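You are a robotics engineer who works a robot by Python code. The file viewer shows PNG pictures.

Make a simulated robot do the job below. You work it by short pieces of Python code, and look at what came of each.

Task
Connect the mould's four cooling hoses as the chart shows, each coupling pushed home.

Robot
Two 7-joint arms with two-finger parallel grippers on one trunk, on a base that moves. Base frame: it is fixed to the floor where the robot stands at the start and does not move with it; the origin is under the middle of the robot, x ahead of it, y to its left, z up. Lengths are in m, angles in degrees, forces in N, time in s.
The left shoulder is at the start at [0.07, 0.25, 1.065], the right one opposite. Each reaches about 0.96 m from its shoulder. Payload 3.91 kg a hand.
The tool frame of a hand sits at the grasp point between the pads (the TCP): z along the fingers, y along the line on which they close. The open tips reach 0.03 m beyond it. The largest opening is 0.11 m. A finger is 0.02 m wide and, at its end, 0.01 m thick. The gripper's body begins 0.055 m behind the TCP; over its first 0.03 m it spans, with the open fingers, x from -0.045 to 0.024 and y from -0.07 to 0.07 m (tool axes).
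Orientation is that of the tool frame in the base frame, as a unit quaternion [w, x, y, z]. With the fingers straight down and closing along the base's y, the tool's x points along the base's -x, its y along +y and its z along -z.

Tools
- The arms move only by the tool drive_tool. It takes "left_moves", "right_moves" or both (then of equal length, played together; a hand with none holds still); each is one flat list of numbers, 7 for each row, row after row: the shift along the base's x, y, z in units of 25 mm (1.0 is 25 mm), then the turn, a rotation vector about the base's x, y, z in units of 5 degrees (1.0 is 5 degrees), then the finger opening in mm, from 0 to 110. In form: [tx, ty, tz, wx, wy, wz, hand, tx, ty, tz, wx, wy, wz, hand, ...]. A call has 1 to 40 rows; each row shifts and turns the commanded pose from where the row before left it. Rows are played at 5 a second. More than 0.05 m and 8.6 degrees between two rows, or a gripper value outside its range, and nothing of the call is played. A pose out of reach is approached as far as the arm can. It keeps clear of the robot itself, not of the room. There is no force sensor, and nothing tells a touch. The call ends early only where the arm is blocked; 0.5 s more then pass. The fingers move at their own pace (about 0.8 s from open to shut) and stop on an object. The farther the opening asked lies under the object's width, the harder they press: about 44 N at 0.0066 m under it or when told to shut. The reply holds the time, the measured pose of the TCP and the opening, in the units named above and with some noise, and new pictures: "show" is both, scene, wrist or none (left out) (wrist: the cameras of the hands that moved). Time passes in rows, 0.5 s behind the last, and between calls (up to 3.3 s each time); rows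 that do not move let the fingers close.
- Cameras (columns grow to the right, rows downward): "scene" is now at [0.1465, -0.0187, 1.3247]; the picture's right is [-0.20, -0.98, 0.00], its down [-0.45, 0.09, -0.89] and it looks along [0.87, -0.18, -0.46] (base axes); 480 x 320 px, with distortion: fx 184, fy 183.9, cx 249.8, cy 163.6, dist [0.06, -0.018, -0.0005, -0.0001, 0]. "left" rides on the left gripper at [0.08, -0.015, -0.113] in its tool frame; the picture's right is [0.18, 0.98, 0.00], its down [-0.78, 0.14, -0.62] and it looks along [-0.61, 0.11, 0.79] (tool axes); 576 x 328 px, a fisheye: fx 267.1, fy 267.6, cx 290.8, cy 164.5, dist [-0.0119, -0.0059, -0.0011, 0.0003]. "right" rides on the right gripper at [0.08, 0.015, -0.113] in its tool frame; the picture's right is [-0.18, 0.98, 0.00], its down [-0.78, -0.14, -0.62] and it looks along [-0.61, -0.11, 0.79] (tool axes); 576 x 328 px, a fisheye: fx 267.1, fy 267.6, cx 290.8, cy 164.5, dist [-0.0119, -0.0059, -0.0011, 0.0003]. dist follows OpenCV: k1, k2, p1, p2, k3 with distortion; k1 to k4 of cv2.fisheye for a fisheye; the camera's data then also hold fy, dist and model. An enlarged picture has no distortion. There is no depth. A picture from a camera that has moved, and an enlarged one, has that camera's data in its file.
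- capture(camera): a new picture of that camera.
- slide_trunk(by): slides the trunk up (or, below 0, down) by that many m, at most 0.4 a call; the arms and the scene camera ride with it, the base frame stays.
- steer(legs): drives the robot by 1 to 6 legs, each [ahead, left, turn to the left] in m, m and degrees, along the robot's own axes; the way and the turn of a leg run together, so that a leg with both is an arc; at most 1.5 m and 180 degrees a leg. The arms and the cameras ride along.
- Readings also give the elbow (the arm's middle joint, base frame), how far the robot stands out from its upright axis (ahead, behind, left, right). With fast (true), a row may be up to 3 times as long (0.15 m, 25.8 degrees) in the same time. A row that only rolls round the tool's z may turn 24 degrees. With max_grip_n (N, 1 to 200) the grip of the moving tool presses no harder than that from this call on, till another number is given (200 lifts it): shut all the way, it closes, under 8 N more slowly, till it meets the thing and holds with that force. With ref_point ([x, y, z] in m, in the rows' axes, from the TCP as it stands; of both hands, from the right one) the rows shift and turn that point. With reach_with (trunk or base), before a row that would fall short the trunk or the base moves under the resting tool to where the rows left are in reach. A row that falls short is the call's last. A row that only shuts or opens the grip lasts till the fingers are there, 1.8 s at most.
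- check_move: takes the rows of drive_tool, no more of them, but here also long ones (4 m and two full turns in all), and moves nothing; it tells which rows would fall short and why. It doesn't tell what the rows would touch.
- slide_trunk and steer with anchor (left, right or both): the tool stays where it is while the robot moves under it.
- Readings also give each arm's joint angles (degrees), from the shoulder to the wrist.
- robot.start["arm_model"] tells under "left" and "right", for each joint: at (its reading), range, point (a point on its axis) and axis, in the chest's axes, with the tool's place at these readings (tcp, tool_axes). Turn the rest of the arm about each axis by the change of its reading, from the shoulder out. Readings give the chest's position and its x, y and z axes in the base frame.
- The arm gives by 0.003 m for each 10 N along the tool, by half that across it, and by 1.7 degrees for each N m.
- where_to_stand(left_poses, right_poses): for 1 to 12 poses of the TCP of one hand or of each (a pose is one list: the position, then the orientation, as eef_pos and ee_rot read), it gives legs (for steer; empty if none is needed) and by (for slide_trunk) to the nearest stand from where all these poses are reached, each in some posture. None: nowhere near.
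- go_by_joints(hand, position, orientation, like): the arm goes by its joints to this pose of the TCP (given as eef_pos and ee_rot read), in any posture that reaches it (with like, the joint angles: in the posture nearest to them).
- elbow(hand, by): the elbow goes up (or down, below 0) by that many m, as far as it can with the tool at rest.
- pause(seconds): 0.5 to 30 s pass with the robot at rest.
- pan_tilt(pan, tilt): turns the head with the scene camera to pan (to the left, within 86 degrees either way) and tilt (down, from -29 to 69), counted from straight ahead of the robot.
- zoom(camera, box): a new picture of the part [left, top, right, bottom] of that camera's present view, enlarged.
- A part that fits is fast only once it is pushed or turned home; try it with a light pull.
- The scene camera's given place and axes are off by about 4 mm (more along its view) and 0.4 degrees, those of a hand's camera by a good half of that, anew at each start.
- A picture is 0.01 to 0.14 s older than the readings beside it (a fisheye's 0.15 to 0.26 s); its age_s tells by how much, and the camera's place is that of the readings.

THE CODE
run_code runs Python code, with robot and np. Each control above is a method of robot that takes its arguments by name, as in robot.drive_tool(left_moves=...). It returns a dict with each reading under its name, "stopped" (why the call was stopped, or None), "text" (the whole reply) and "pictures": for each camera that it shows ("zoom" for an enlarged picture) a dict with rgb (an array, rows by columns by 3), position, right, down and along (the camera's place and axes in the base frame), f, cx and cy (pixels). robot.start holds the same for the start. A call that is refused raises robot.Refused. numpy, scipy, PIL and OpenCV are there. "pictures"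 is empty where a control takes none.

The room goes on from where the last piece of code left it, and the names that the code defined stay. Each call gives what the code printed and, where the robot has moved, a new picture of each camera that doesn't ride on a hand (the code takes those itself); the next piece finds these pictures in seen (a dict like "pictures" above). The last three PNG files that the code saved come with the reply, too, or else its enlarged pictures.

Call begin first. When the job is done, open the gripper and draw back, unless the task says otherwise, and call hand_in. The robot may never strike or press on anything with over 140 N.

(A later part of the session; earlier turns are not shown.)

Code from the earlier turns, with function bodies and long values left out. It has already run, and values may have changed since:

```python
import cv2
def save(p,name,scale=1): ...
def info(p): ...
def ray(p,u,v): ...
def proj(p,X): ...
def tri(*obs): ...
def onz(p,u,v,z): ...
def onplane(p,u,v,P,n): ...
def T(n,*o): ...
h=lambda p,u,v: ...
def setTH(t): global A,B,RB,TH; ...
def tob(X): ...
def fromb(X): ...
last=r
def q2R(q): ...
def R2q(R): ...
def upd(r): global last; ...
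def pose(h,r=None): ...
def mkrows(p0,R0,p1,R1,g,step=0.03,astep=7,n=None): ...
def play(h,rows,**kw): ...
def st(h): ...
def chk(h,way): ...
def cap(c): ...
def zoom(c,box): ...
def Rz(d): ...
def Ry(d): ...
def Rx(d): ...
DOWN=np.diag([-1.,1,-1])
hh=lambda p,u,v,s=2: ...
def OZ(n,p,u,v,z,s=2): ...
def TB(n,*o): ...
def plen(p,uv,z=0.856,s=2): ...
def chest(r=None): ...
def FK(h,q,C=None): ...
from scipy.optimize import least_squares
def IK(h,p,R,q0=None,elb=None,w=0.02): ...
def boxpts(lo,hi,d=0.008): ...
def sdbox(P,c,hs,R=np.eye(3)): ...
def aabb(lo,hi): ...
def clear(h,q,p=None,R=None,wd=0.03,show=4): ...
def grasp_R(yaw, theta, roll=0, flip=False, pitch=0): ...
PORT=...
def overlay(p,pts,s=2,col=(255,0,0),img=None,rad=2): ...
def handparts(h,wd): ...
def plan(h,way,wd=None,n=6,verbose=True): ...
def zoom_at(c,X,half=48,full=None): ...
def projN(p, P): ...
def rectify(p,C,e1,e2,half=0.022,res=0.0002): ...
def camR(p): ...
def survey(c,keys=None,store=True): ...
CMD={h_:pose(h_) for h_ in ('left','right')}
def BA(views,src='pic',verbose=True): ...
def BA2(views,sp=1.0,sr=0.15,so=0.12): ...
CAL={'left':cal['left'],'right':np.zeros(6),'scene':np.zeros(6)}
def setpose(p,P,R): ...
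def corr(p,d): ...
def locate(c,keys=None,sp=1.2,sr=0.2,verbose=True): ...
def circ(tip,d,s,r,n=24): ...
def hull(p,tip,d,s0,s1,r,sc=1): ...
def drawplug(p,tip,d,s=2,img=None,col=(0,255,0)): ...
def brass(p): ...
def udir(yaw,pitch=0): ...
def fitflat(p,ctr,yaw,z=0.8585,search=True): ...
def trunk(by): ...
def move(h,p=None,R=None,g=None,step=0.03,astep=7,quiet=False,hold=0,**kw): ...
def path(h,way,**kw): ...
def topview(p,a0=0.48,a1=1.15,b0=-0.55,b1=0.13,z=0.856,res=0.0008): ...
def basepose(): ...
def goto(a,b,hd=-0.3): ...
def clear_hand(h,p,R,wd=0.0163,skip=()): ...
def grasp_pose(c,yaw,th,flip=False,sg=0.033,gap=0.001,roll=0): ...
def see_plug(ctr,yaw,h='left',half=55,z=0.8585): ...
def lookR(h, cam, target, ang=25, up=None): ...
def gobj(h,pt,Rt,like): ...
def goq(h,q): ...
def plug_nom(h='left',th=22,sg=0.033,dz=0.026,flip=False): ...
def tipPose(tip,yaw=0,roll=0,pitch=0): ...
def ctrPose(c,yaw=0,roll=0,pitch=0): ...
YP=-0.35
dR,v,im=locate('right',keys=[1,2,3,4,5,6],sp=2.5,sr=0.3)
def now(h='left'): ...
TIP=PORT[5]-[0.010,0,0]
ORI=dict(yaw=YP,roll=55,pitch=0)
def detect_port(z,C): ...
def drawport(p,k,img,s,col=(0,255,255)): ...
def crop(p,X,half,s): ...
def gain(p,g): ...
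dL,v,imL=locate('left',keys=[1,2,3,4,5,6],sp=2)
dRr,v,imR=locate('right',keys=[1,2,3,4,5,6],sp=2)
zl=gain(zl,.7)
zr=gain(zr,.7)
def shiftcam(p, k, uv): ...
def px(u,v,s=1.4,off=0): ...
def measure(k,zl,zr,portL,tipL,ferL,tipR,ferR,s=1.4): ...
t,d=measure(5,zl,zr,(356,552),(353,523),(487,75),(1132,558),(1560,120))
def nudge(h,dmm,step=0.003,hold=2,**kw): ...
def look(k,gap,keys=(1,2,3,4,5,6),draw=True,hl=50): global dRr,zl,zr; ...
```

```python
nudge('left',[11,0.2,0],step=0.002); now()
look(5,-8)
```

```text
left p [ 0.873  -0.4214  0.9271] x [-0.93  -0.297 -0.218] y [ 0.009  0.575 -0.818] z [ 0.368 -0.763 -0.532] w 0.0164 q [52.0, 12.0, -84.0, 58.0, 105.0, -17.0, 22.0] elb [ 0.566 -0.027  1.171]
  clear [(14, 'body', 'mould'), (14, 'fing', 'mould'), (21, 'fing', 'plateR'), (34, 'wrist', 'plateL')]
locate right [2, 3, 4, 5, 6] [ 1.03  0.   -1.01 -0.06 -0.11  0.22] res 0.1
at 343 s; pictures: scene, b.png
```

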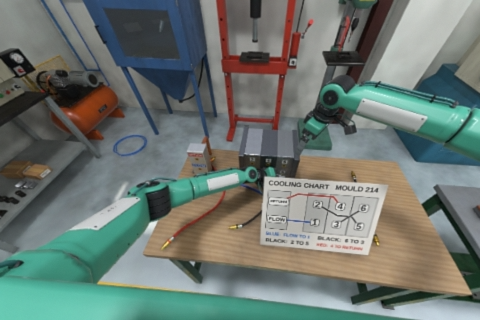

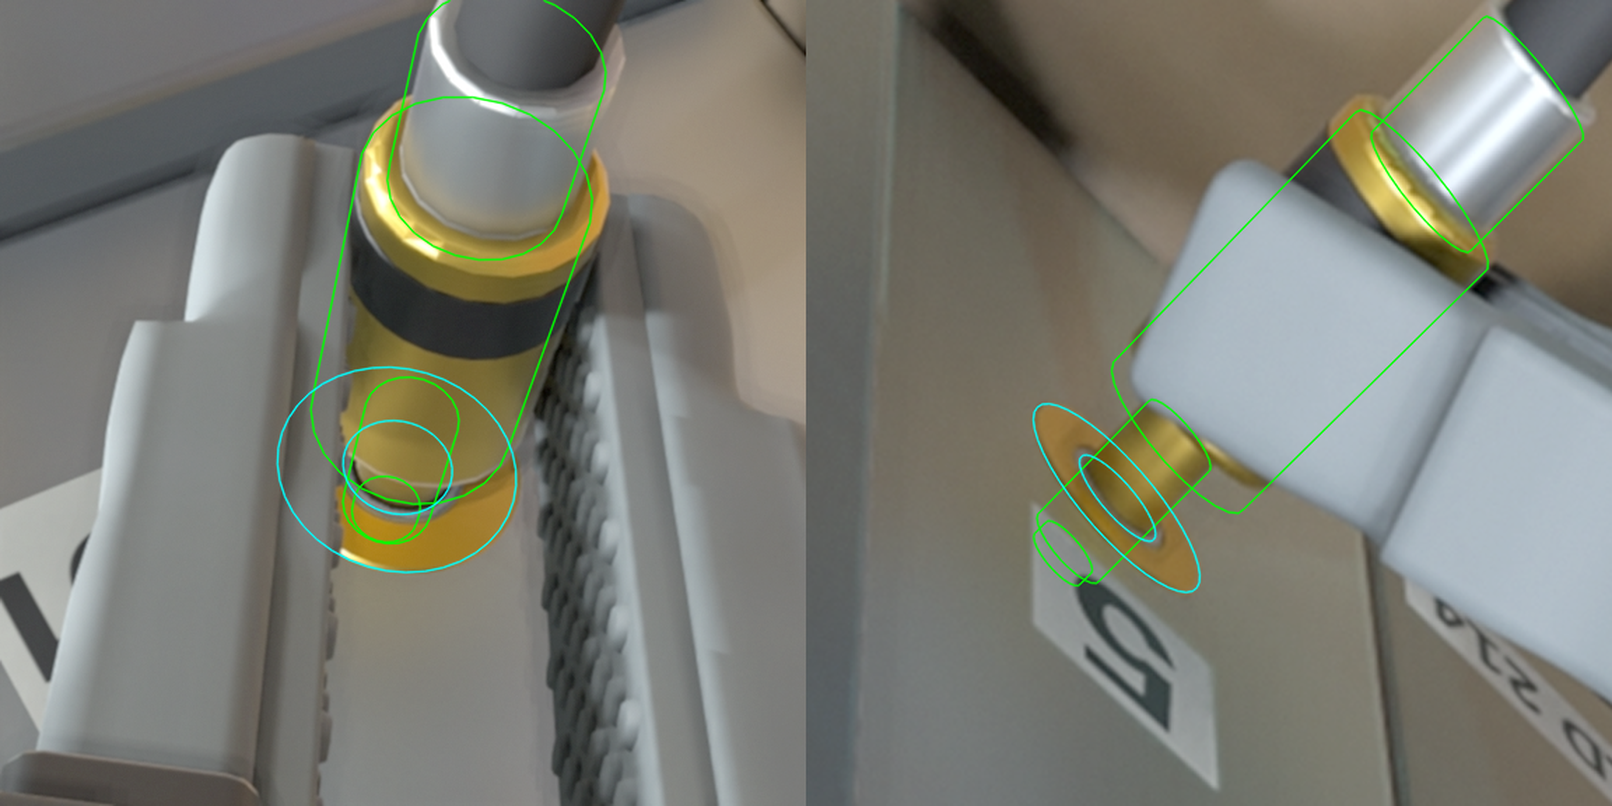

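```python
nudge('left',[10,0,0],step=0.002); now(); print(CMD['left'][0])
look(5,-16,keys=(2,3,4,6))
```

```text
left p [ 0.8797 -0.422   0.9279] x [-0.932 -0.292 -0.214] y [ 0.008  0.575 -0.818] z [ 0.362 -0.764 -0.534] w 0.0164 q [51.0, 11.0, -82.0, 56.0, 106.0, -19.0, 19.0] elb [ 0.565 -0.035  1.17 ]
  clear [(7, 'body', 'mould'), (8, 'fing', 'mould'), (19, 'fing', 'plateR'), (27, 'wrist', 'plateL')]
[ 0.8867 -0.4217  0.9241]
locate right [2, 3, 4, 6] [ 2.02  1.   -1.56 -0.04 -0.17  0.08] res 0.12
at 345 s; pictures: scene, b.png
```

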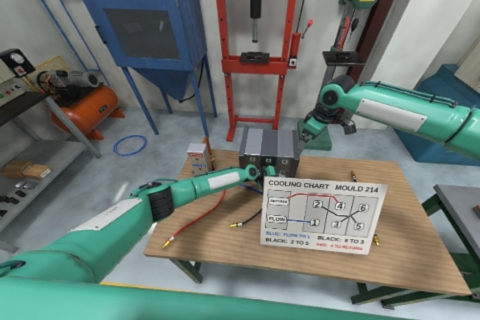

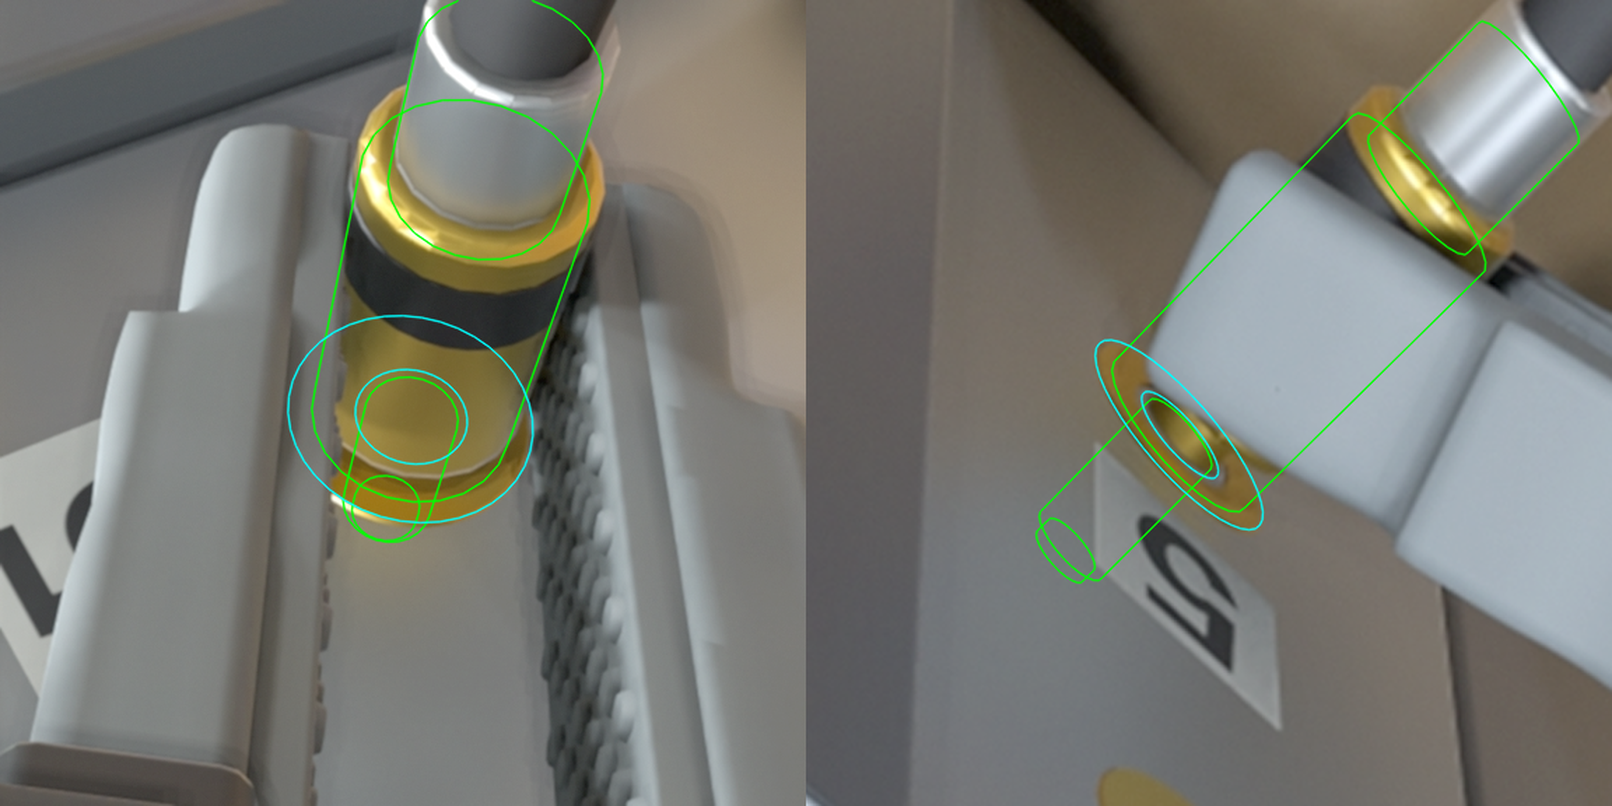

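```python
nudge('left',[4,0,0],step=0.002); print(CMD['left'][0])
look(5,-16,keys=(2,3,4,6))
```

```text
left p [ 0.8847 -0.4222  0.9284] x [-0.932 -0.292 -0.214] y [ 0.008  0.575 -0.818] z [ 0.362 -0.764 -0.534] w 0.0164 q [51.0, 10.0, -81.0, 54.0, 107.0, -20.0, 17.0] elb [ 0.566 -0.038  1.172]
[ 0.8907 -0.4217  0.9241]
locate right [2, 4, 6] [ 0.75  0.45 -0.28 -0.09 -0.04  0.18] res 0.06
at 346 s; pictures: scene, b.png
```

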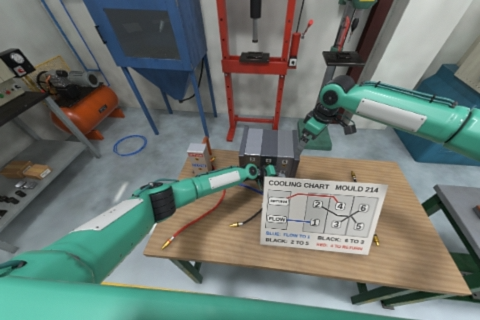

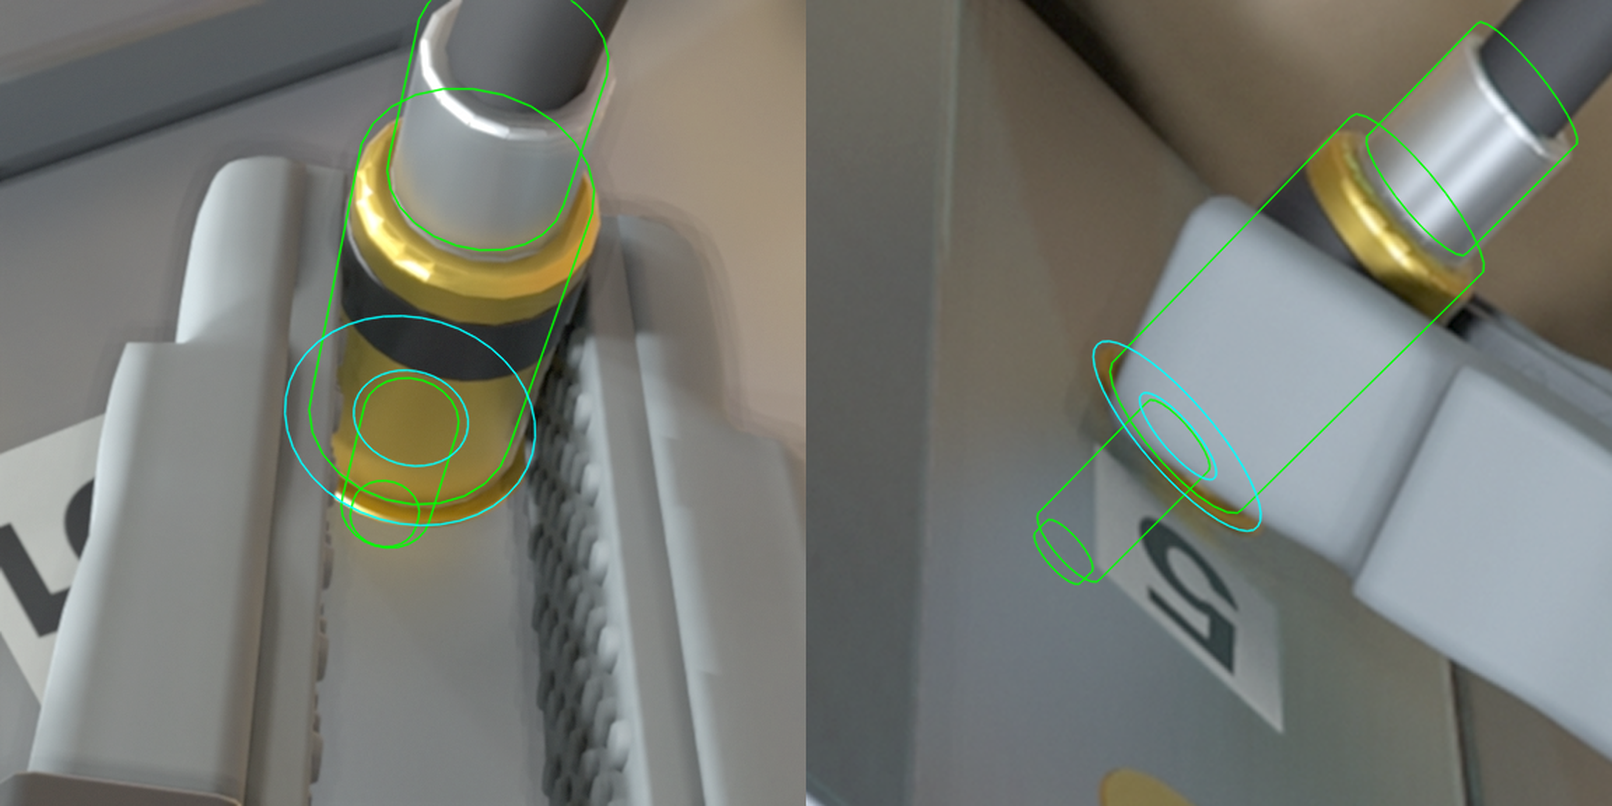

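```python
def snapR(k,half=40):
    z=corr(zoom_at('right',PORT[k]-[0.02,0,0],half=half),dRr); dist=np.linalg.norm(tob(z['position'])-PORT[k]); hf=0.036*z['f']/dist
    z=gain(crop(z,PORT[k]-[0.018,0,0],hf,240.01/hf),.7); return drawplug(z,PORT[k]+udir(YP)*0.016,udir(YP),s=1)
ims=[]
nudge('left',[2,0,0],step=0.001); ims.append(snapR(5))
nudge('left',[-7,0,0],step=0.002); ims.append(snapR(5))
nudge('left',[-4,0,0],step=0.001); ims.append(snapR(5))
save(np.hstack(ims),'a.png')
```

```text
left p [ 0.8848 -0.4221  0.9284] x [-0.934 -0.288 -0.213] y [ 0.009  0.575 -0.818] z [ 0.358 -0.766 -0.534] w 0.0164 q [51.0, 10.0, -80.0, 54.0, 107.0, -20.0, 16.0] elb [ 0.566 -0.042  1.17 ]
left p [ 0.8846 -0.4222  0.9284] x [-0.931 -0.294 -0.215] y [ 0.007  0.575 -0.818] z [ 0.364 -0.764 -0.533] w 0.0164 q [51.0, 10.0, -82.0, 55.0, 106.0, -19.0, 19.0] elb [ 0.566 -0.037  1.172]
left p [ 0.8843 -0.4225  0.9282] x [-0.926 -0.304 -0.223] y [ 0.009  0.575 -0.818] z [ 0.377 -0.76  -0.53 ] w 0.0164 q [52.0, 11.0, -82.0, 56.0, 105.0, -18.0, 21.0] elb [ 0.567 -0.035  1.17 ]
at 350 s; pictures: scene, a.png
```

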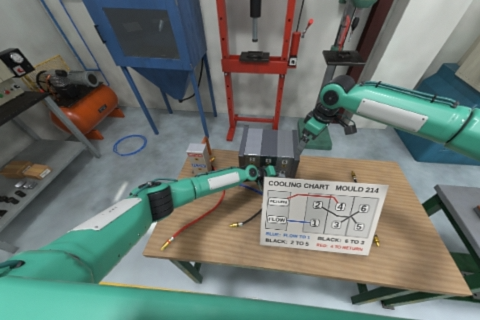

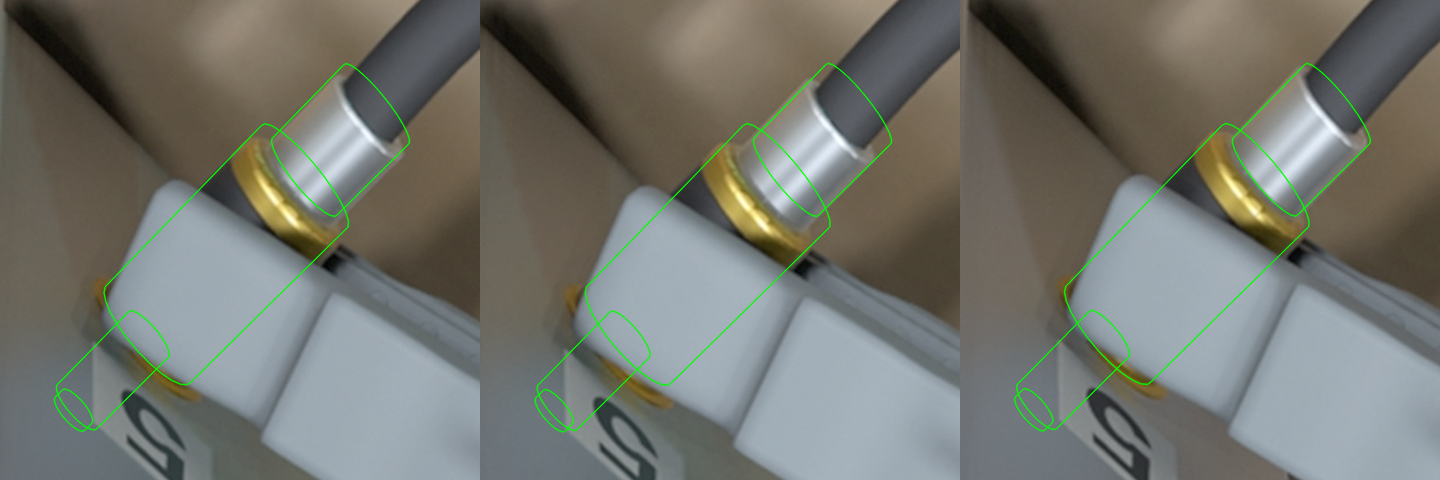

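```python
nudge('left',[2.5,0,2],step=0.002)
move('left',g=30,hold=2)
P,R=CMD['left']
path('left',[(P-R[:,2]*0.035+[-0.003,0,0],R)],step=0.008,hold=2); now()
look(5,-16,keys=(2,4,6))
```

```text
left p [ 0.8843 -0.4224  0.9283] x [-0.929 -0.299 -0.22 ] y [ 0.008  0.576 -0.817] z [ 0.371 -0.761 -0.533] w 0.0164 q [52.0, 11.0, -82.0, 56.0, 105.0, -18.0, 20.0] elb [ 0.569 -0.036  1.173]
left p [ 0.884  -0.4212  0.9296] x [-0.929 -0.299 -0.22 ] y [ 0.008  0.576 -0.817] z [ 0.371 -0.761 -0.533] w 0.0304 q [52.0, 11.0, -82.0, 56.0, 105.0, -18.0, 20.0] elb [ 0.568 -0.031  1.174]
left p [ 0.8674 -0.395   0.9492] x [-0.929 -0.299 -0.22 ] y [ 0.008  0.576 -0.817] z [ 0.371 -0.761 -0.533] w 0.0304 q [55.0, 17.0, -88.0, 66.0, 102.0, -15.0, 30.0] elb [0.569 0.011 1.195]
  clear [(20, 'body', 'mould'), (20, 'fing', 'mould'), (23, 'cam', 'chart'), (36, 'body', 'plateL')]
locate right [2, 4, 6] [ 0.02  0.8  -0.22 -0.11 -0.09  0.17] res 0.04
at 353 s; pictures: scene, b.png
```

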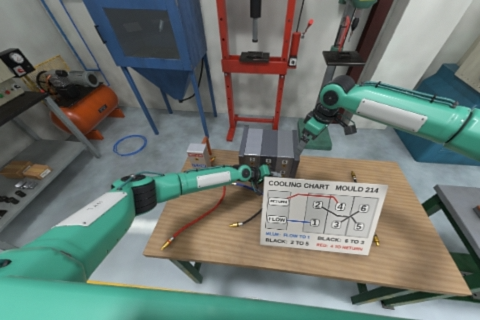

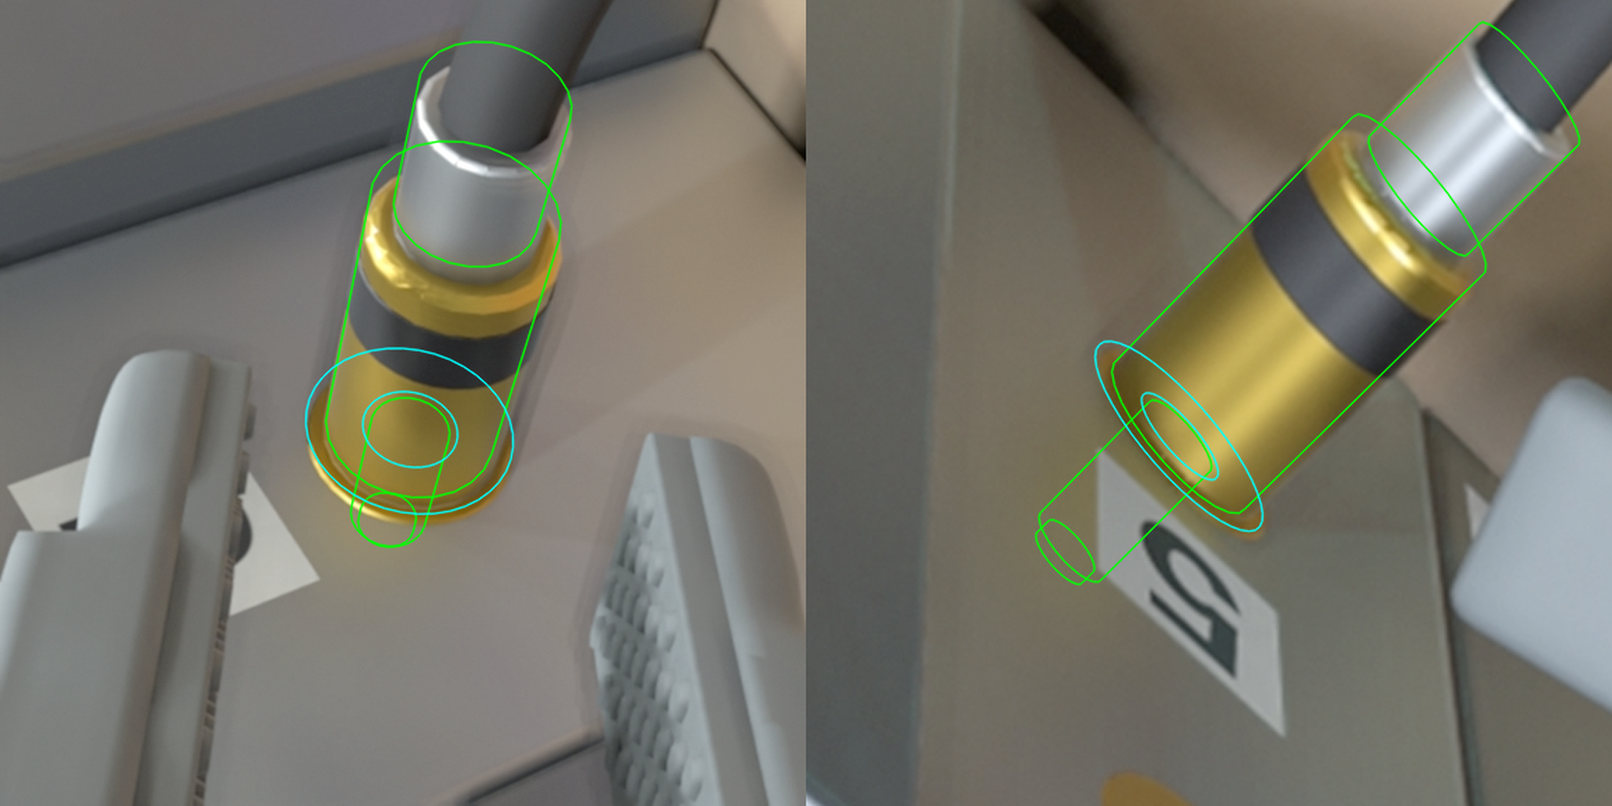

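```python
way=[(np.array([0.845,-0.35,0.985]),grasp_R(-5,22,52)),(np.array([0.825,-0.27,1.06]),grasp_R(-10,22,35)),(np.array([0.78,-0.18,1.15]),grasp_R(-10,15,10))]
plan('left',way)
path('left',way,step=0.015,astep=5)
full=cap('left'); save(full,'a.png',2)
save(topview(zoom('scene',[140,120,330,275])),'b.png')
```

```text
plan [ 0.845 -0.35   0.985] err 0.0 q [59.0, 25.0, -91.0, 76.0, 100.0, -19.0, 32.0] min (23, 'body', 'mould')
 plan [ 0.825 -0.27   1.06 ] err 0.0 q [75.0, 36.0, -100.0, 92.0, 84.0, -31.0, 51.0] min (26, 'body', 'plateL')
 plan [ 0.78 -0.18  1.15] err 0.0 q [92.0, 43.0, -106.0, 107.0, 80.0, -59.0, 57.0] min (54, 'fing', 'plateL')
left p [ 0.8434 -0.3497  0.9893] x [-0.949 -0.208 -0.235] y [ 0.06   0.614 -0.787] z [ 0.308 -0.761 -0.571] w 0.0304 q [61.0, 26.0, -93.0, 78.0, 100.0, -18.0, 34.0] elb [0.575 0.07  1.234]
left p [ 0.8224 -0.2691  1.0632] x [-0.951 -0.044 -0.305] y [ 0.149  0.801 -0.579] z [ 0.27  -0.597 -0.756] w 0.0304 q [78.0, 36.0, -104.0, 94.0, 85.0, -30.0, 52.0] elb [0.579 0.134 1.34 ]
left p [ 0.7791 -0.1786  1.1526] x [-0.959  0.128 -0.252] y [ 0.175  0.969 -0.173] z [ 0.223 -0.21  -0.952] w 0.0304 q [95.0, 43.0, -110.0, 108.0, 81.0, -57.0, 58.0] elb [0.558 0.172 1.443]
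at 360 s; pictures: scene, a.png, b.png
```

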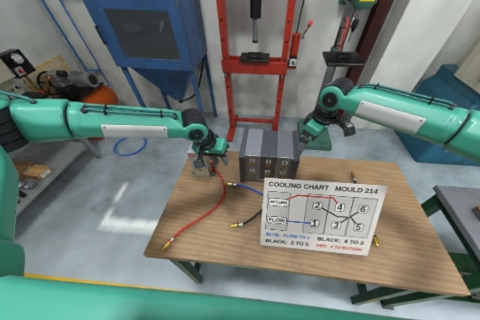

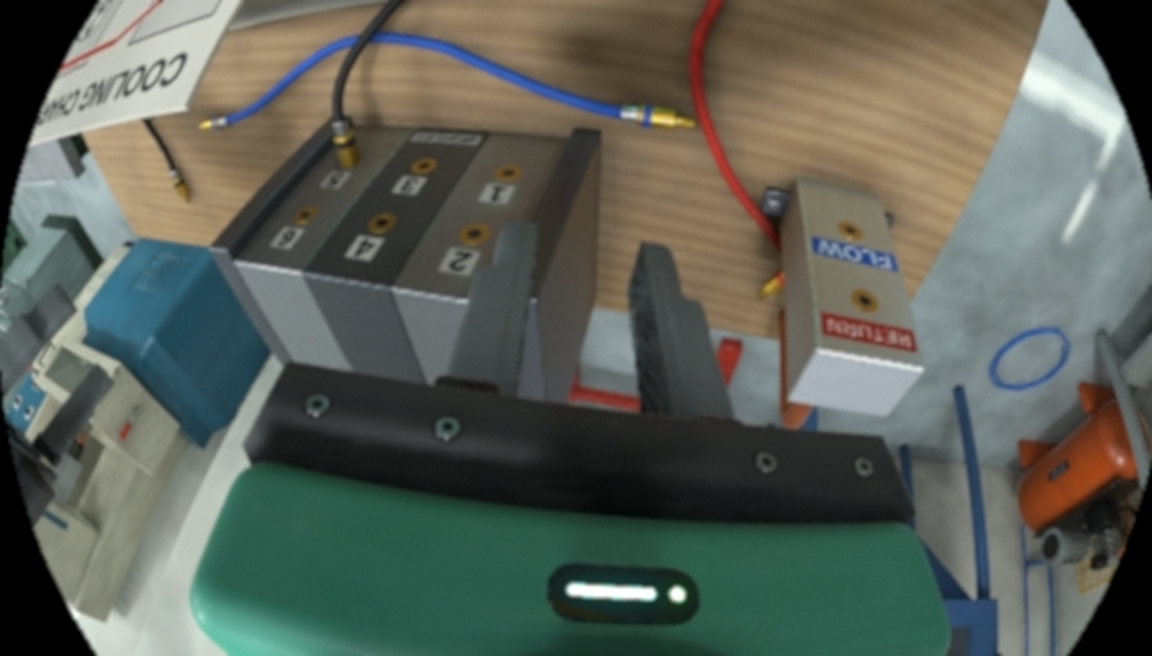

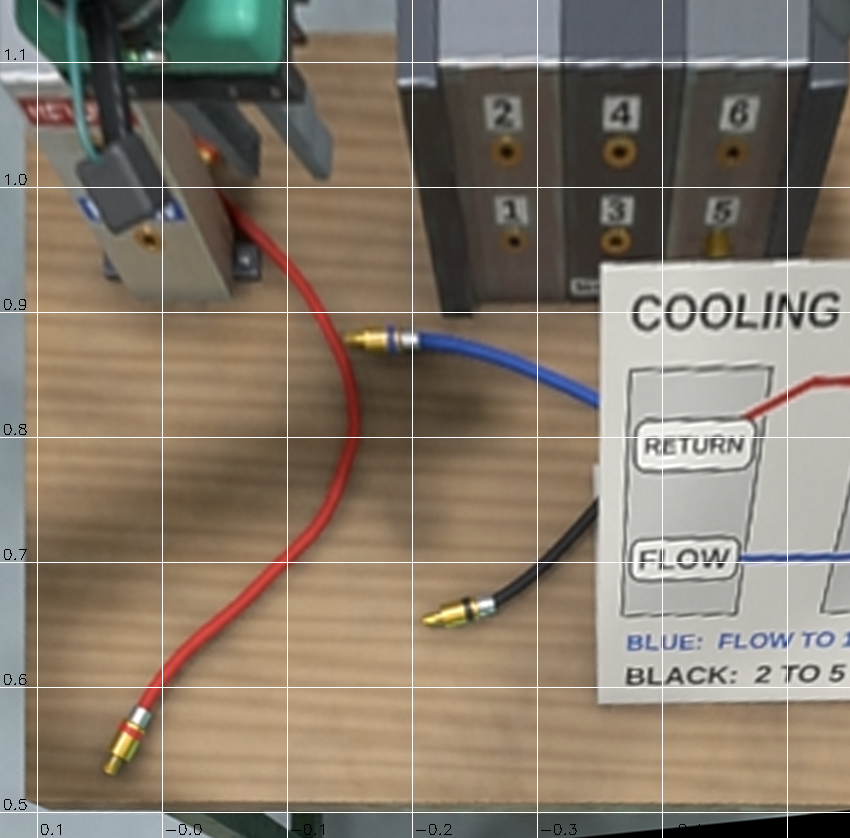

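```python
for k in (6,4,2):
  for th in (10,20):
    for ro in (0,15,30):
        R=grasp_R(0,th,ro,True); o=[]
        for back in (0.016,0.050):
            o.append(clear_hand('left',PORT[k]-[back,0,0]-R[:,2]*0.024,R,skip=('fing',))[:2])
        p=PORT[k]-[0.016,0,0]-R[:,2]*0.024
        q,e=IK('left',p,R,[80,15,-95,70,80,-60,-120])
        print(k,th,ro,o,q.round(),round(e,1),clear('left',q,p,R,wd=.03,show=2))
```

```text
6 10 0 [[(9, 'body', 'plateR'), (12, 'body', 'mould')], [(28, 'body', 'plateR'), (42, 'body', 'chart')]] [  75.   -8. -102.   46.   77.  -67. -122.] 0.0 [(4, 'fing', 'plateR'), (7, 'fing', 'mould')]
6 10 15 [[(7, 'body', 'mould'), (20, 'body', 'plateR')], [(34, 'body', 'plateR'), (41, 'body', 'chart')]] [  72.    1.  -97.   54.   79.  -56. -123.] 0.0 [(7, 'body', 'mould'), (7, 'fing', 'mould')]
6 10 30 [[(7, 'body', 'mould'), (33, 'cam', 'mould')], [(33, 'cam', 'mould'), (33, 'wrist', 'chart')]] [  68.    7.  -91.   59.   85.  -46. -130.] 0.0 [(7, 'body', 'mould'), (7, 'fing', 'mould')]
6 20 0 [[(12, 'body', 'plateR'), (24, 'body', 'mould')], [(21, 'body', 'chart'), (23, 'wrist', 'chart')]] [  76.   -5. -106.   56.   66.  -62. -109.] 0.0 [(4, 'fing', 'plateR'), (6, 'fing', 'mould')]
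6 20 15 [[(21, 'body', 'mould'), (24, 'body', 'plateR')], [(17, 'wrist', 'chart'), (20, 'body', 'chart')]] [  73.    3. -100.   63.   65.  -51. -108.] 0.0 [(6, 'fing', 'mould'), (10, 'fing', 'plateR')]
6 20 30 [[(21, 'body', 'mould'), (26, 'wrist', 'chart')], [(1, 'wrist', 'chart'), (18, 'flange', 'chart')]] [  68.   10.  -94.   67.   67.  -39. -112.] 0.0 [(6, 'fing', 'mould'), (11, 'fing', 'plateR')]
4 10 0 [[(12, 'body', 'mould'), (42, 'body', 'plateR')], [(42, 'body', 'mould'), (43, 'body', 'chart')]] [  76.    3. -103.   58.   76.  -66. -120.] 0.0 [(6, 'fing', 'mould'), (12, 'body', 'mould')]
4 10 15 [[(6, 'body', 'mould'), (21, 'body', 'plateL')], [(35, 'body', 'plateL'), (40, 'body', 'mould')]] [  73.   11.  -97.   64.   79.  -56. -124.] 0.0 [(6, 'body', 'mould'), (6, 'fing', 'mould')]
4 10 30 [[(-3, 'body', 'plateL'), (6, 'body', 'mould')], [(28, 'body', 'plateL'), (33, 'cam', 'mould')]] [  67.   16.  -90.   66.   86.  -46. -134.] 0.0 [(-3, 'body', 'plateL'), (6, 'body', 'mould')]
4 20 0 [[(23, 'body', 'mould'), (43, 'body', 'plateR')], [(21, 'body', 'chart'), (24, 'wrist', 'chart')]] [  76.    6. -105.   67.   63.  -62. -109.] 0.0 [(6, 'fing', 'mould'), (23, 'body', 'mould')]
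4 20 15 [[(21, 'body', 'mould'), (24, 'body', 'plateL')], [(20, 'body', 'chart'), (26, 'wrist', 'chart')]] [  73.   13. -100.   72.   64.  -50. -110.] 0.0 [(6, 'fing', 'mould'), (21, 'body', 'mould')]
4 20 30 [[(12, 'body', 'plateL'), (21, 'body', 'mould')], [(28, 'body', 'chart'), (34, 'flange', 'chart')]] [  68.   19.  -94.   73.   69.  -38. -116.] 0.0 [(6, 'fing', 'mould'), (12, 'body', 'plateL')]
2 10 0 [[(9, 'body', 'plateL'), (12, 'body', 'mould')], [(27, 'body', 'plateL'), (41, 'body', 'mould')]] [  77.   13. -103.   66.   75.  -65. -122.] 0.0 [(6, 'fing', 'plateL'), (6, 'fing', 'mould')]
2 10 15 [[(-3, 'body', 'plateL'), (7, 'body', 'mould')], [(25, 'body', 'plateL'), (40, 'body', 'mould')]] [  73.   20.  -97.   69.   81.  -55. -128.] 0.0 [(-3, 'body', 'plateL'), (-2, 'fing', 'plateL')]
2 10 30 [[(-9, 'body', 'plateL'), (6, 'body', 'mould')], [(25, 'body', 'plateL'), (40, 'body', 'mould')]] [  67.   25.  -88.   70.   89.  -47. -139.] 0.0 [(-9, 'body', 'plateL'), (-4, 'fing', 'plateL')]
2 20 0 [[(12, 'body', 'plateL'), (23, 'body', 'mould')], [(37, 'body', 'chart'), (38, 'flange', 'chart')]] [  77.   16. -105.   74.   62.  -60. -110.] 0.0 [(5, 'fing', 'mould'), (6, 'fing', 'plateL')]
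2 20 15 [[(5, 'body', 'plateL'), (21, 'body', 'mould')], [(39, 'body', 'plateL'), (49, 'body', 'chart')]] [  73.   22.  -99.   77.   65.  -49. -114.] 0.0 [(1, 'fing', 'plateL'), (5, 'body', 'plateL')]
2 20 30 [[(5, 'body', 'plateL'), (21, 'body', 'mould')], [(39, 'body', 'plateL'), (51, 'cam', 'plateL')]] [  68.   27.  -94.   77.   74.  -37. -123.] 0.0 [(-1, 'fing', 'plateL'), (5, 'body', 'plateL')]
at 360 s; pictures: none, as the robot has not moved
```

```python
path('right',[([0.80,-0.62,1.33],CMD['right'][1])])
way=[([0.74,-0.14,1.30],Rz(-90)@DOWN),([0.76,-0.14,1.30],grasp_R(5,15,0,True))]
plan('left',way); chk('left',way)
path('left',way,g=40)
goto(0.19,-1.24)
trunk(-0.06)
upd(robot.pan_tilt(pan=25,tilt=42))
ctr=np.array([0.993,-0.829,0.8585])
pg,Rg=grasp_pose(ctr,5,15,flip=True)
way=[([0.93,-0.86,1.15],Rg),(pg+[0,0,0.06],Rg)]
plan('left',way+[(pg,Rg)]); chk('left',way+[(pg,Rg)])
```

```text
right p [ 0.7999 -0.6204  1.3311] x [-0.569 -0.804 -0.175] y [-0.817  0.577  0.004] z [ 0.098  0.145 -0.985] w 0.1099 q [96.0, 54.0, -82.0, 100.0, 96.0, -91.0, -8.0] elb [ 0.513 -0.901  1.448]
 plan [ 0.74 -0.14  1.3 ] err 0.0 q [108.0, 44.0, -103.0, 107.0, 102.0, -86.0, -29.0] min (143, 'fing', 'plateL')
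 plan [ 0.76 -0.14  1.3 ] err 0.0 q [108.0, 45.0, -103.0, 112.0, 87.0, -80.0, -109.0] min (238, 'fing', 'chart')
8 rows: every row is in reach
left p [ 0.7397 -0.1407  1.302 ] x [0.009 1.    0.001] y [ 1.    -0.009 -0.003] z [-0.003  0.001 -1.   ] w 0.0403 q [110.0, 44.0, -103.0, 108.0, 104.0, -86.0, -29.0] elb [0.537 0.175 1.51 ]
left p [ 0.7596 -0.1396  1.3045] x [0.962 0.078 0.26 ] y [ 0.081 -0.997 -0.002] z [ 0.259  0.023 -0.965] w 0.0403 q [108.0, 46.0, -101.0, 113.0, 88.0, -82.0, -109.0] elb [0.53  0.186 1.506]
base 0.1926 -1.2356 0.6
left pred-read [-0.0004 -0.0012 -0.0034]
right pred-read [ 0.002   0.0029 -0.0045]
trunk -0.0598 [-0.791, 0.149]
 plan [ 0.93 -0.86  1.15] err 0.0 q [96.0, 46.0, -104.0, 76.0, 88.0, -69.0, -145.0] min (158, 'body', 'chart')
 plan [ 0.985 -0.83   0.943] err 0.0 q [76.0, 32.0, -103.0, 44.0, 91.0, -53.0, -161.0] min (33, 'fore', 'chart')
 plan [ 0.985 -0.83   0.883] err 0.0 q [70.0, 27.0, -101.0, 33.0, 94.0, -49.0, -167.0] min (1, 'fing', 'bench')
7 rows: every row is in reach
at 376 s; pictures: scene
```

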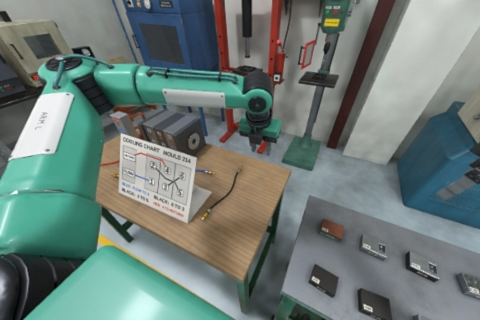

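```python
path('left',way[:1]); now()
upd(robot.elbow(hand='left',by=0.08)); st('left'); now()
q=np.array(last['left_joint angles'],float)
for dz in (0.12,0.06,0.03,0):
    q,e=IK('left',pg+[0,0,dz],Rg,q); print(dz,q.round(),round(e,1),clear('left',q,pg+[0,0,dz],Rg,show=3))
```

```text
left p [ 0.928  -0.862   1.1535] x [0.961 0.082 0.263] y [ 0.085 -0.996 -0.003] z [ 0.261  0.025 -0.965] w 0.0403 q [97.0, 47.0, -104.0, 78.0, 88.0, -70.0, -144.0] elb [ 0.543 -0.706  1.385]
  clear [(161, 'body', 'chart'), (180, 'fing', 'chart'), (183, 'fore', 'chart'), (192, 'flange', 'chart')]
left p [ 0.9301 -0.8624  1.1527] x [0.961 0.082 0.263] y [ 0.085 -0.996 -0.003] z [ 0.261  0.025 -0.965] w 0.0403 q [113.0, 40.0, -134.0, 78.0, 106.0, -55.0, -146.0] elb [ 0.554 -0.737  1.469]
  clear [(162, 'body', 'chart'), (182, 'fing', 'chart'), (193, 'flange', 'chart'), (213, 'fore', 'chart')]
0.12 [  91.   32. -129.   51.  111.  -48. -160.] 0.0 [(99, 'fore', 'chart'), (121, 'fing', 'bench'), (165, 'wrist', 'chart')]
0.06 [  84.   29. -127.   44.  113.  -45. -163.] 0.0 [(56, 'fore', 'chart'), (61, 'fing', 'bench'), (139, 'body', 'bench')]
0.03 [  80.   27. -126.   39.  114.  -44. -166.] 0.0 [(31, 'fing', 'bench'), (37, 'fore', 'chart'), (109, 'body', 'bench')]
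0 [  76.   24. -124.   33.  115.  -43. -169.] 0.0 [(1, 'fing', 'bench'), (22, 'fore', 'chart'), (79, 'body', 'bench')]
at 380 s; pictures: scene
```

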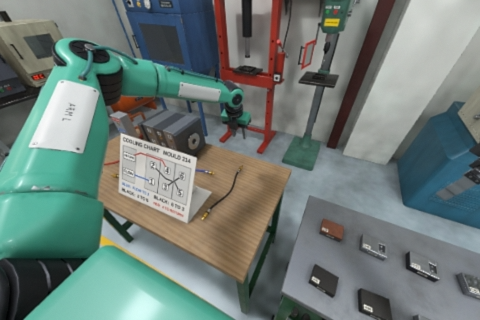

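```python
path('left',[(pg+[0,0,0.12],Rg)],step=0.02); now()
path('left',[(pg+[0,0,0.06],Rg)],step=0.015,hold=3); now()
c,yw,im1=see_plug(ctr,5)
pg,Rg=grasp_pose(c,yw,15,flip=True)
path('left',[(pg+[0,0,0.025],Rg)],hold=3,step=0.01); now()
c,yw,im2=see_plug(c,yw)
save(np.hstack([im1,im2]),'a.png')
```

```text
left p [ 0.9836 -0.83    1.0034] x [0.962 0.08  0.263] y [ 0.084 -0.996 -0.003] z [ 0.262  0.025 -0.965] w 0.0403 q [88.0, 35.0, -119.0, 54.0, 101.0, -52.0, -157.0] elb [ 0.594 -0.765  1.332]
  clear [(88, 'fore', 'chart'), (122, 'fing', 'bench'), (163, 'wrist', 'chart'), (165, 'body', 'chart')]
left p [ 0.9858 -0.8301  0.9442] x [0.962 0.08  0.263] y [ 0.084 -0.996 -0.003] z [ 0.262  0.025 -0.965] w 0.0403 q [82.0, 32.0, -118.0, 47.0, 103.0, -48.0, -160.0] elb [ 0.602 -0.787  1.298]
  clear [(48, 'fore', 'chart'), (63, 'fing', 'bench'), (140, 'body', 'bench'), (149, 'upper', 'chart')]
plug [ 0.9884 -0.823   0.8585] -0.3
left p [ 0.9804 -0.8236  0.9097] x [ 0.966 -0.007  0.26 ] y [-0.006 -1.    -0.005] z [ 0.26   0.004 -0.966] w 0.0403 q [78.0, 31.0, -115.0, 42.0, 104.0, -46.0, -169.0] elb [ 0.601 -0.796  1.27 ]
  clear [(19, 'fore', 'chart'), (28, 'fing', 'bench'), (106, 'body', 'bench'), (130, 'upper', 'chart')]
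plug [ 0.9886 -0.8224  0.8585] -0.2
at 386 s; pictures: scene, a.png
```

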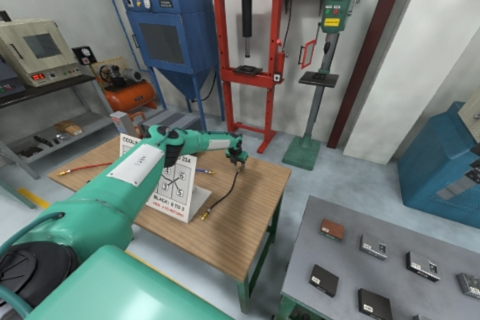

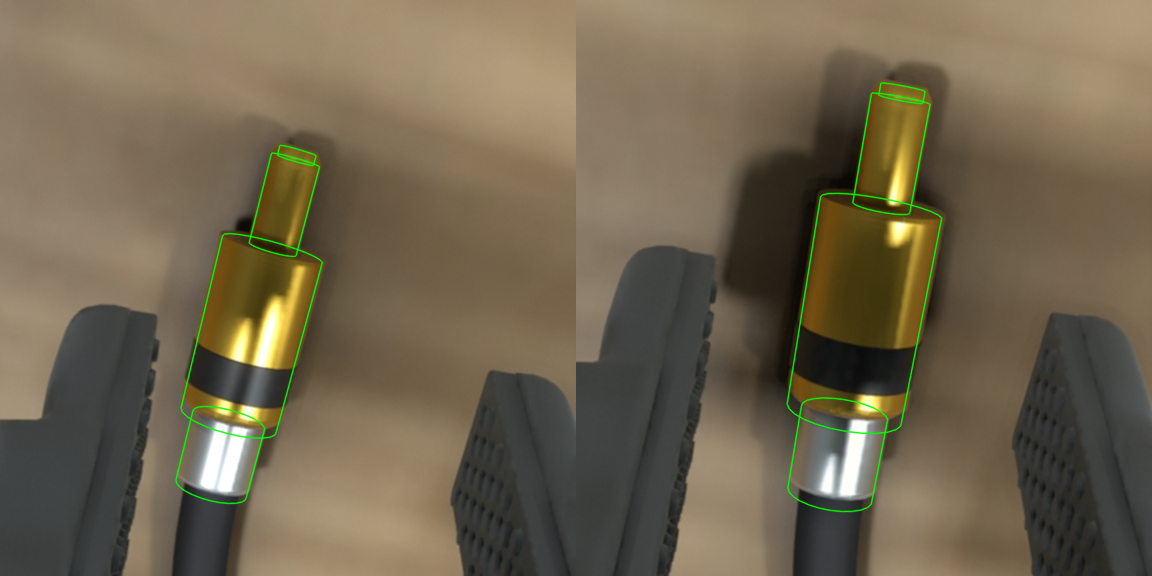

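```python
pg,Rg=grasp_pose(c,yw+5,15,flip=True,sg=0.032)
path('left',[(pg+[0,0,0.025],Rg)],hold=1,step=0.01)
upd(robot.elbow(hand='left',by=0.08)); st('left'); now()
q=np.array(last['left_joint angles'],float)
q,e=IK('left',pg,Rg,q); print(q.round(),round(e,1),clear('left',q,pg,Rg,show=3))
```

```text
left p [ 0.9818 -0.8229  0.9098] x [0.963 0.077 0.259] y [ 0.081 -0.997 -0.004] z [ 0.258  0.025 -0.966] w 0.0403 q [78.0, 30.0, -116.0, 42.0, 102.0, -46.0, -163.0] elb [ 0.601 -0.79   1.272]
left p [ 0.9821 -0.8233  0.9097] x [0.963 0.077 0.259] y [ 0.081 -0.997 -0.004] z [ 0.258  0.025 -0.966] w 0.0403 q [86.0, 24.0, -147.0, 42.0, 135.0, -37.0, -171.0] elb [ 0.63  -0.834  1.312]
  clear [(28, 'fing', 'bench'), (51, 'fore', 'chart'), (106, 'body', 'bench'), (145, 'wrist', 'chart')]
[  79.   24. -136.   35.  128.  -40. -172.] 0.0 [(1, 'fing', 'bench'), (27, 'fore', 'chart'), (79, 'body', 'bench')]
at 389 s; pictures: scene
```

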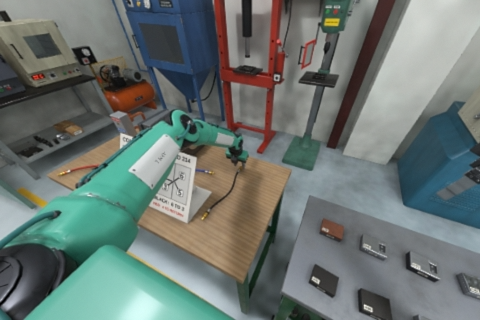

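```python
path('left',[(pg+[0,0,-0.001],Rg)],hold=1,step=0.012,g=34); now()
za=zoom('left',[220,70,360,210])
move('left',g=0,hold=1)
zb=zoom('left',[220,70,360,210])
path('left',[(pg+[-0.015,-0.01,0.07],Rg)],step=0.02,hold=1); now()
zc=zoom('left',[220,70,360,210]); REF_B=zc
save(np.hstack([za['rgb'],zb['rgb'],zc['rgb']]),'a.png',0.8)
```

```text
left p [ 0.9799 -0.8238  0.8832] x [0.963 0.078 0.257] y [ 0.081 -0.997 -0.003] z [ 0.255  0.024 -0.967] w 0.0344 q [81.0, 23.0, -142.0, 37.0, 132.0, -38.0, -172.0] elb [ 0.625 -0.833  1.281]
  clear [(2, 'fing', 'bench'), (31, 'fore', 'chart'), (79, 'body', 'bench'), (134, 'upper', 'chart')]
left p [ 0.9796 -0.8239  0.8832] x [0.963 0.078 0.257] y [ 0.081 -0.997 -0.003] z [ 0.255  0.024 -0.967] w 0.0164 q [81.0, 23.0, -142.0, 37.0, 132.0, -38.0, -172.0] elb [ 0.625 -0.833  1.281]
left p [ 0.9657 -0.832   0.9528] x [0.964 0.075 0.255] y [ 0.079 -0.997 -0.006] z [ 0.254  0.026 -0.967] w 0.0164 q [89.0, 33.0, -131.0, 55.0, 109.0, -43.0, -157.0] elb [ 0.601 -0.776  1.336]
  clear [(62, 'fore', 'chart'), (71, 'fing', 'bench'), (136, 'wrist', 'chart'), (148, 'flange', 'chart')]
at 392 s; pictures: scene, a.png
```

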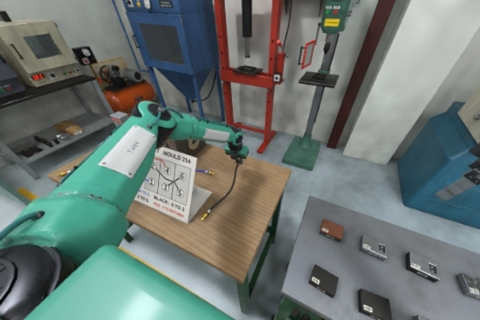

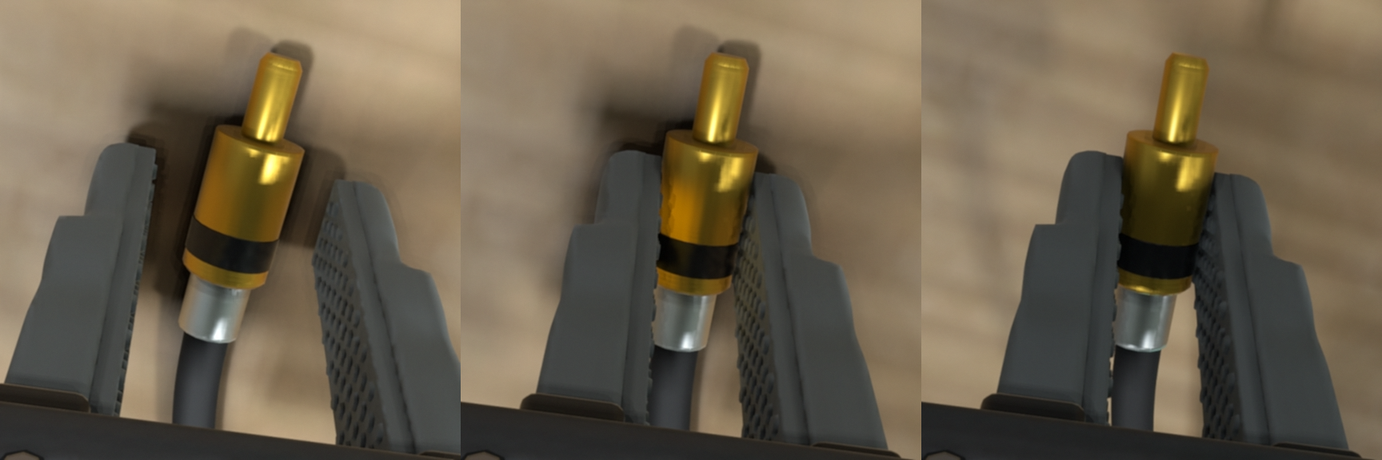

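```python
Rh=grasp_R(5,15,0,True)
path('left',[([0.90,-0.90,1.10],Rh),([0.80,-1.02,1.33],Rh)],step=0.015)
trunk(0.13)
upd(robot.pause(seconds=2))
goto(0.19,-0.34)
upd(robot.pan_tilt(pan=5,tilt=45))
st('left');st('right')
```

```text
left p [ 0.8988 -0.8981  1.1025] x [0.962 0.086 0.26 ] y [ 0.09  -0.996 -0.005] z [ 0.258  0.028 -0.966] w 0.0164 q [104.0, 44.0, -123.0, 85.0, 91.0, -58.0, -134.0] elb [ 0.551 -0.717  1.421]
left p [ 0.7982 -1.0192  1.333 ] x [0.962 0.086 0.26 ] y [ 0.09  -0.996 -0.005] z [ 0.258  0.028 -0.966] w 0.0164 q [127.0, 41.0, -114.0, 103.0, 103.0, -78.0, -119.0] elb [ 0.516 -0.739  1.538]
trunk 0.1287 [-0.921, 0.019]
base 0.1918 -0.3407 -0.2
left pred-read [-0.004  -0.0031 -0.0031]
right pred-read [-0.004  -0.0018 -0.0004]
left p [ 0.8061 -0.1307  1.463 ] x [0.963 0.076 0.258] y [ 0.079 -0.997 -0.003] z [ 0.257  0.023 -0.966] w 0.0164 q [127.0, 41.0, -115.0, 103.0, 103.0, -78.0, -119.0] elb [0.524 0.156 1.668]
right p [ 0.8043 -0.6284  1.4026] x [-0.578 -0.797 -0.175] y [-0.81   0.586  0.002] z [ 0.101  0.143 -0.985] w 0.1099 q [96.0, 54.0, -82.0, 99.0, 97.0, -92.0, -8.0] elb [ 0.515 -0.9    1.512]
at 412 s; pictures: scene
```

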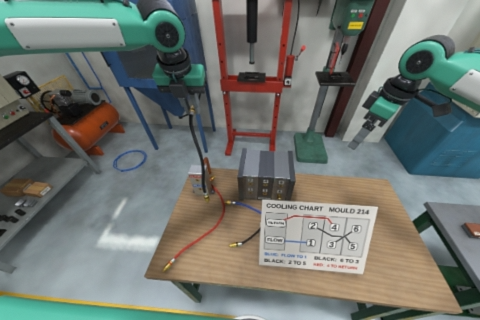

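```python
CMD['left']=(pose('left')[0],CMD['left'][1])
G=dict(th=15,sg=0.032,dz=0.024,flip=True)
trunk(-0.07)
po,Ro=lookR('right',np.array([0.75,-0.74,1.26]),[0.9,-0.42,0.98],22); print(po,Ro[:,2])
plan('right',[(po+[0,0,0.05],Ro),(po,Ro)]); chk('right',[(po+[0,0,0.05],Ro),(po,Ro)])
wayL=[ctrPose([0.83,-0.25,1.20],-45,0),ctrPose([0.845,-0.26,1.135],-45,0),ctrPose([0.85,-0.33,1.10],-45,0),ctrPose([0.845,-0.39,1.04],-25,5),tipPose(PORT[6]-[0.018,0,0],YP,10),tipPose(PORT[6]+[0.016,0,0],YP,10)]
plan('left',wayL,wd=0.0164); chk('left',wayL)
```

```text
trunk -0.0705 [-0.849, 0.091]
[ 0.8168 -0.6328  1.2013] [ 0.2097  0.4474 -0.8694]
 plan [ 0.817 -0.633  1.251] err 0.0 q [82.0, 61.0, -79.0, 100.0, 101.0, -68.0, -29.0] min (104, 'fing', 'chart')
 plan [ 0.817 -0.633  1.201] err 0.0 q [78.0, 61.0, -81.0, 99.0, 98.0, -63.0, -30.0] min (56, 'fing', 'chart')
2 rows: every row is in reach
 plan [ 0.826 -0.246  1.223] err 0.0 q [106.0, 30.0, -113.0, 97.0, 97.0, -60.0, -160.0] min (136, 'fing', 'chart')
 plan [ 0.841 -0.256  1.158] err 0.0 q [100.0, 27.0, -115.0, 93.0, 93.0, -55.0, -160.0] min (75, 'fing', 'plateL')
 plan [ 0.846 -0.326  1.123] err 0.0 q [96.0, 17.0, -115.0, 86.0, 92.0, -53.0, -156.0] min (50, 'fing', 'mould')
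 plan [ 0.84  -0.386  1.063] err 0.0 q [90.0, 9.0, -117.0, 79.0, 87.0, -50.0, -130.0] min (29, 'body', 'chart')
 plan [ 0.85  -0.434  1.013] err 0.0 q [84.0, 0.0, -118.0, 69.0, 81.0, -48.0, -102.0] min (29, 'body', 'chart')
 plan [ 0.884 -0.434  1.013] err 0.0 q [83.0, -1.0, -116.0, 60.0, 85.0, -48.0, -111.0] min (6, 'fing', 'mould')
9 rows: every row is in reach
at 416 s; pictures: scene
```

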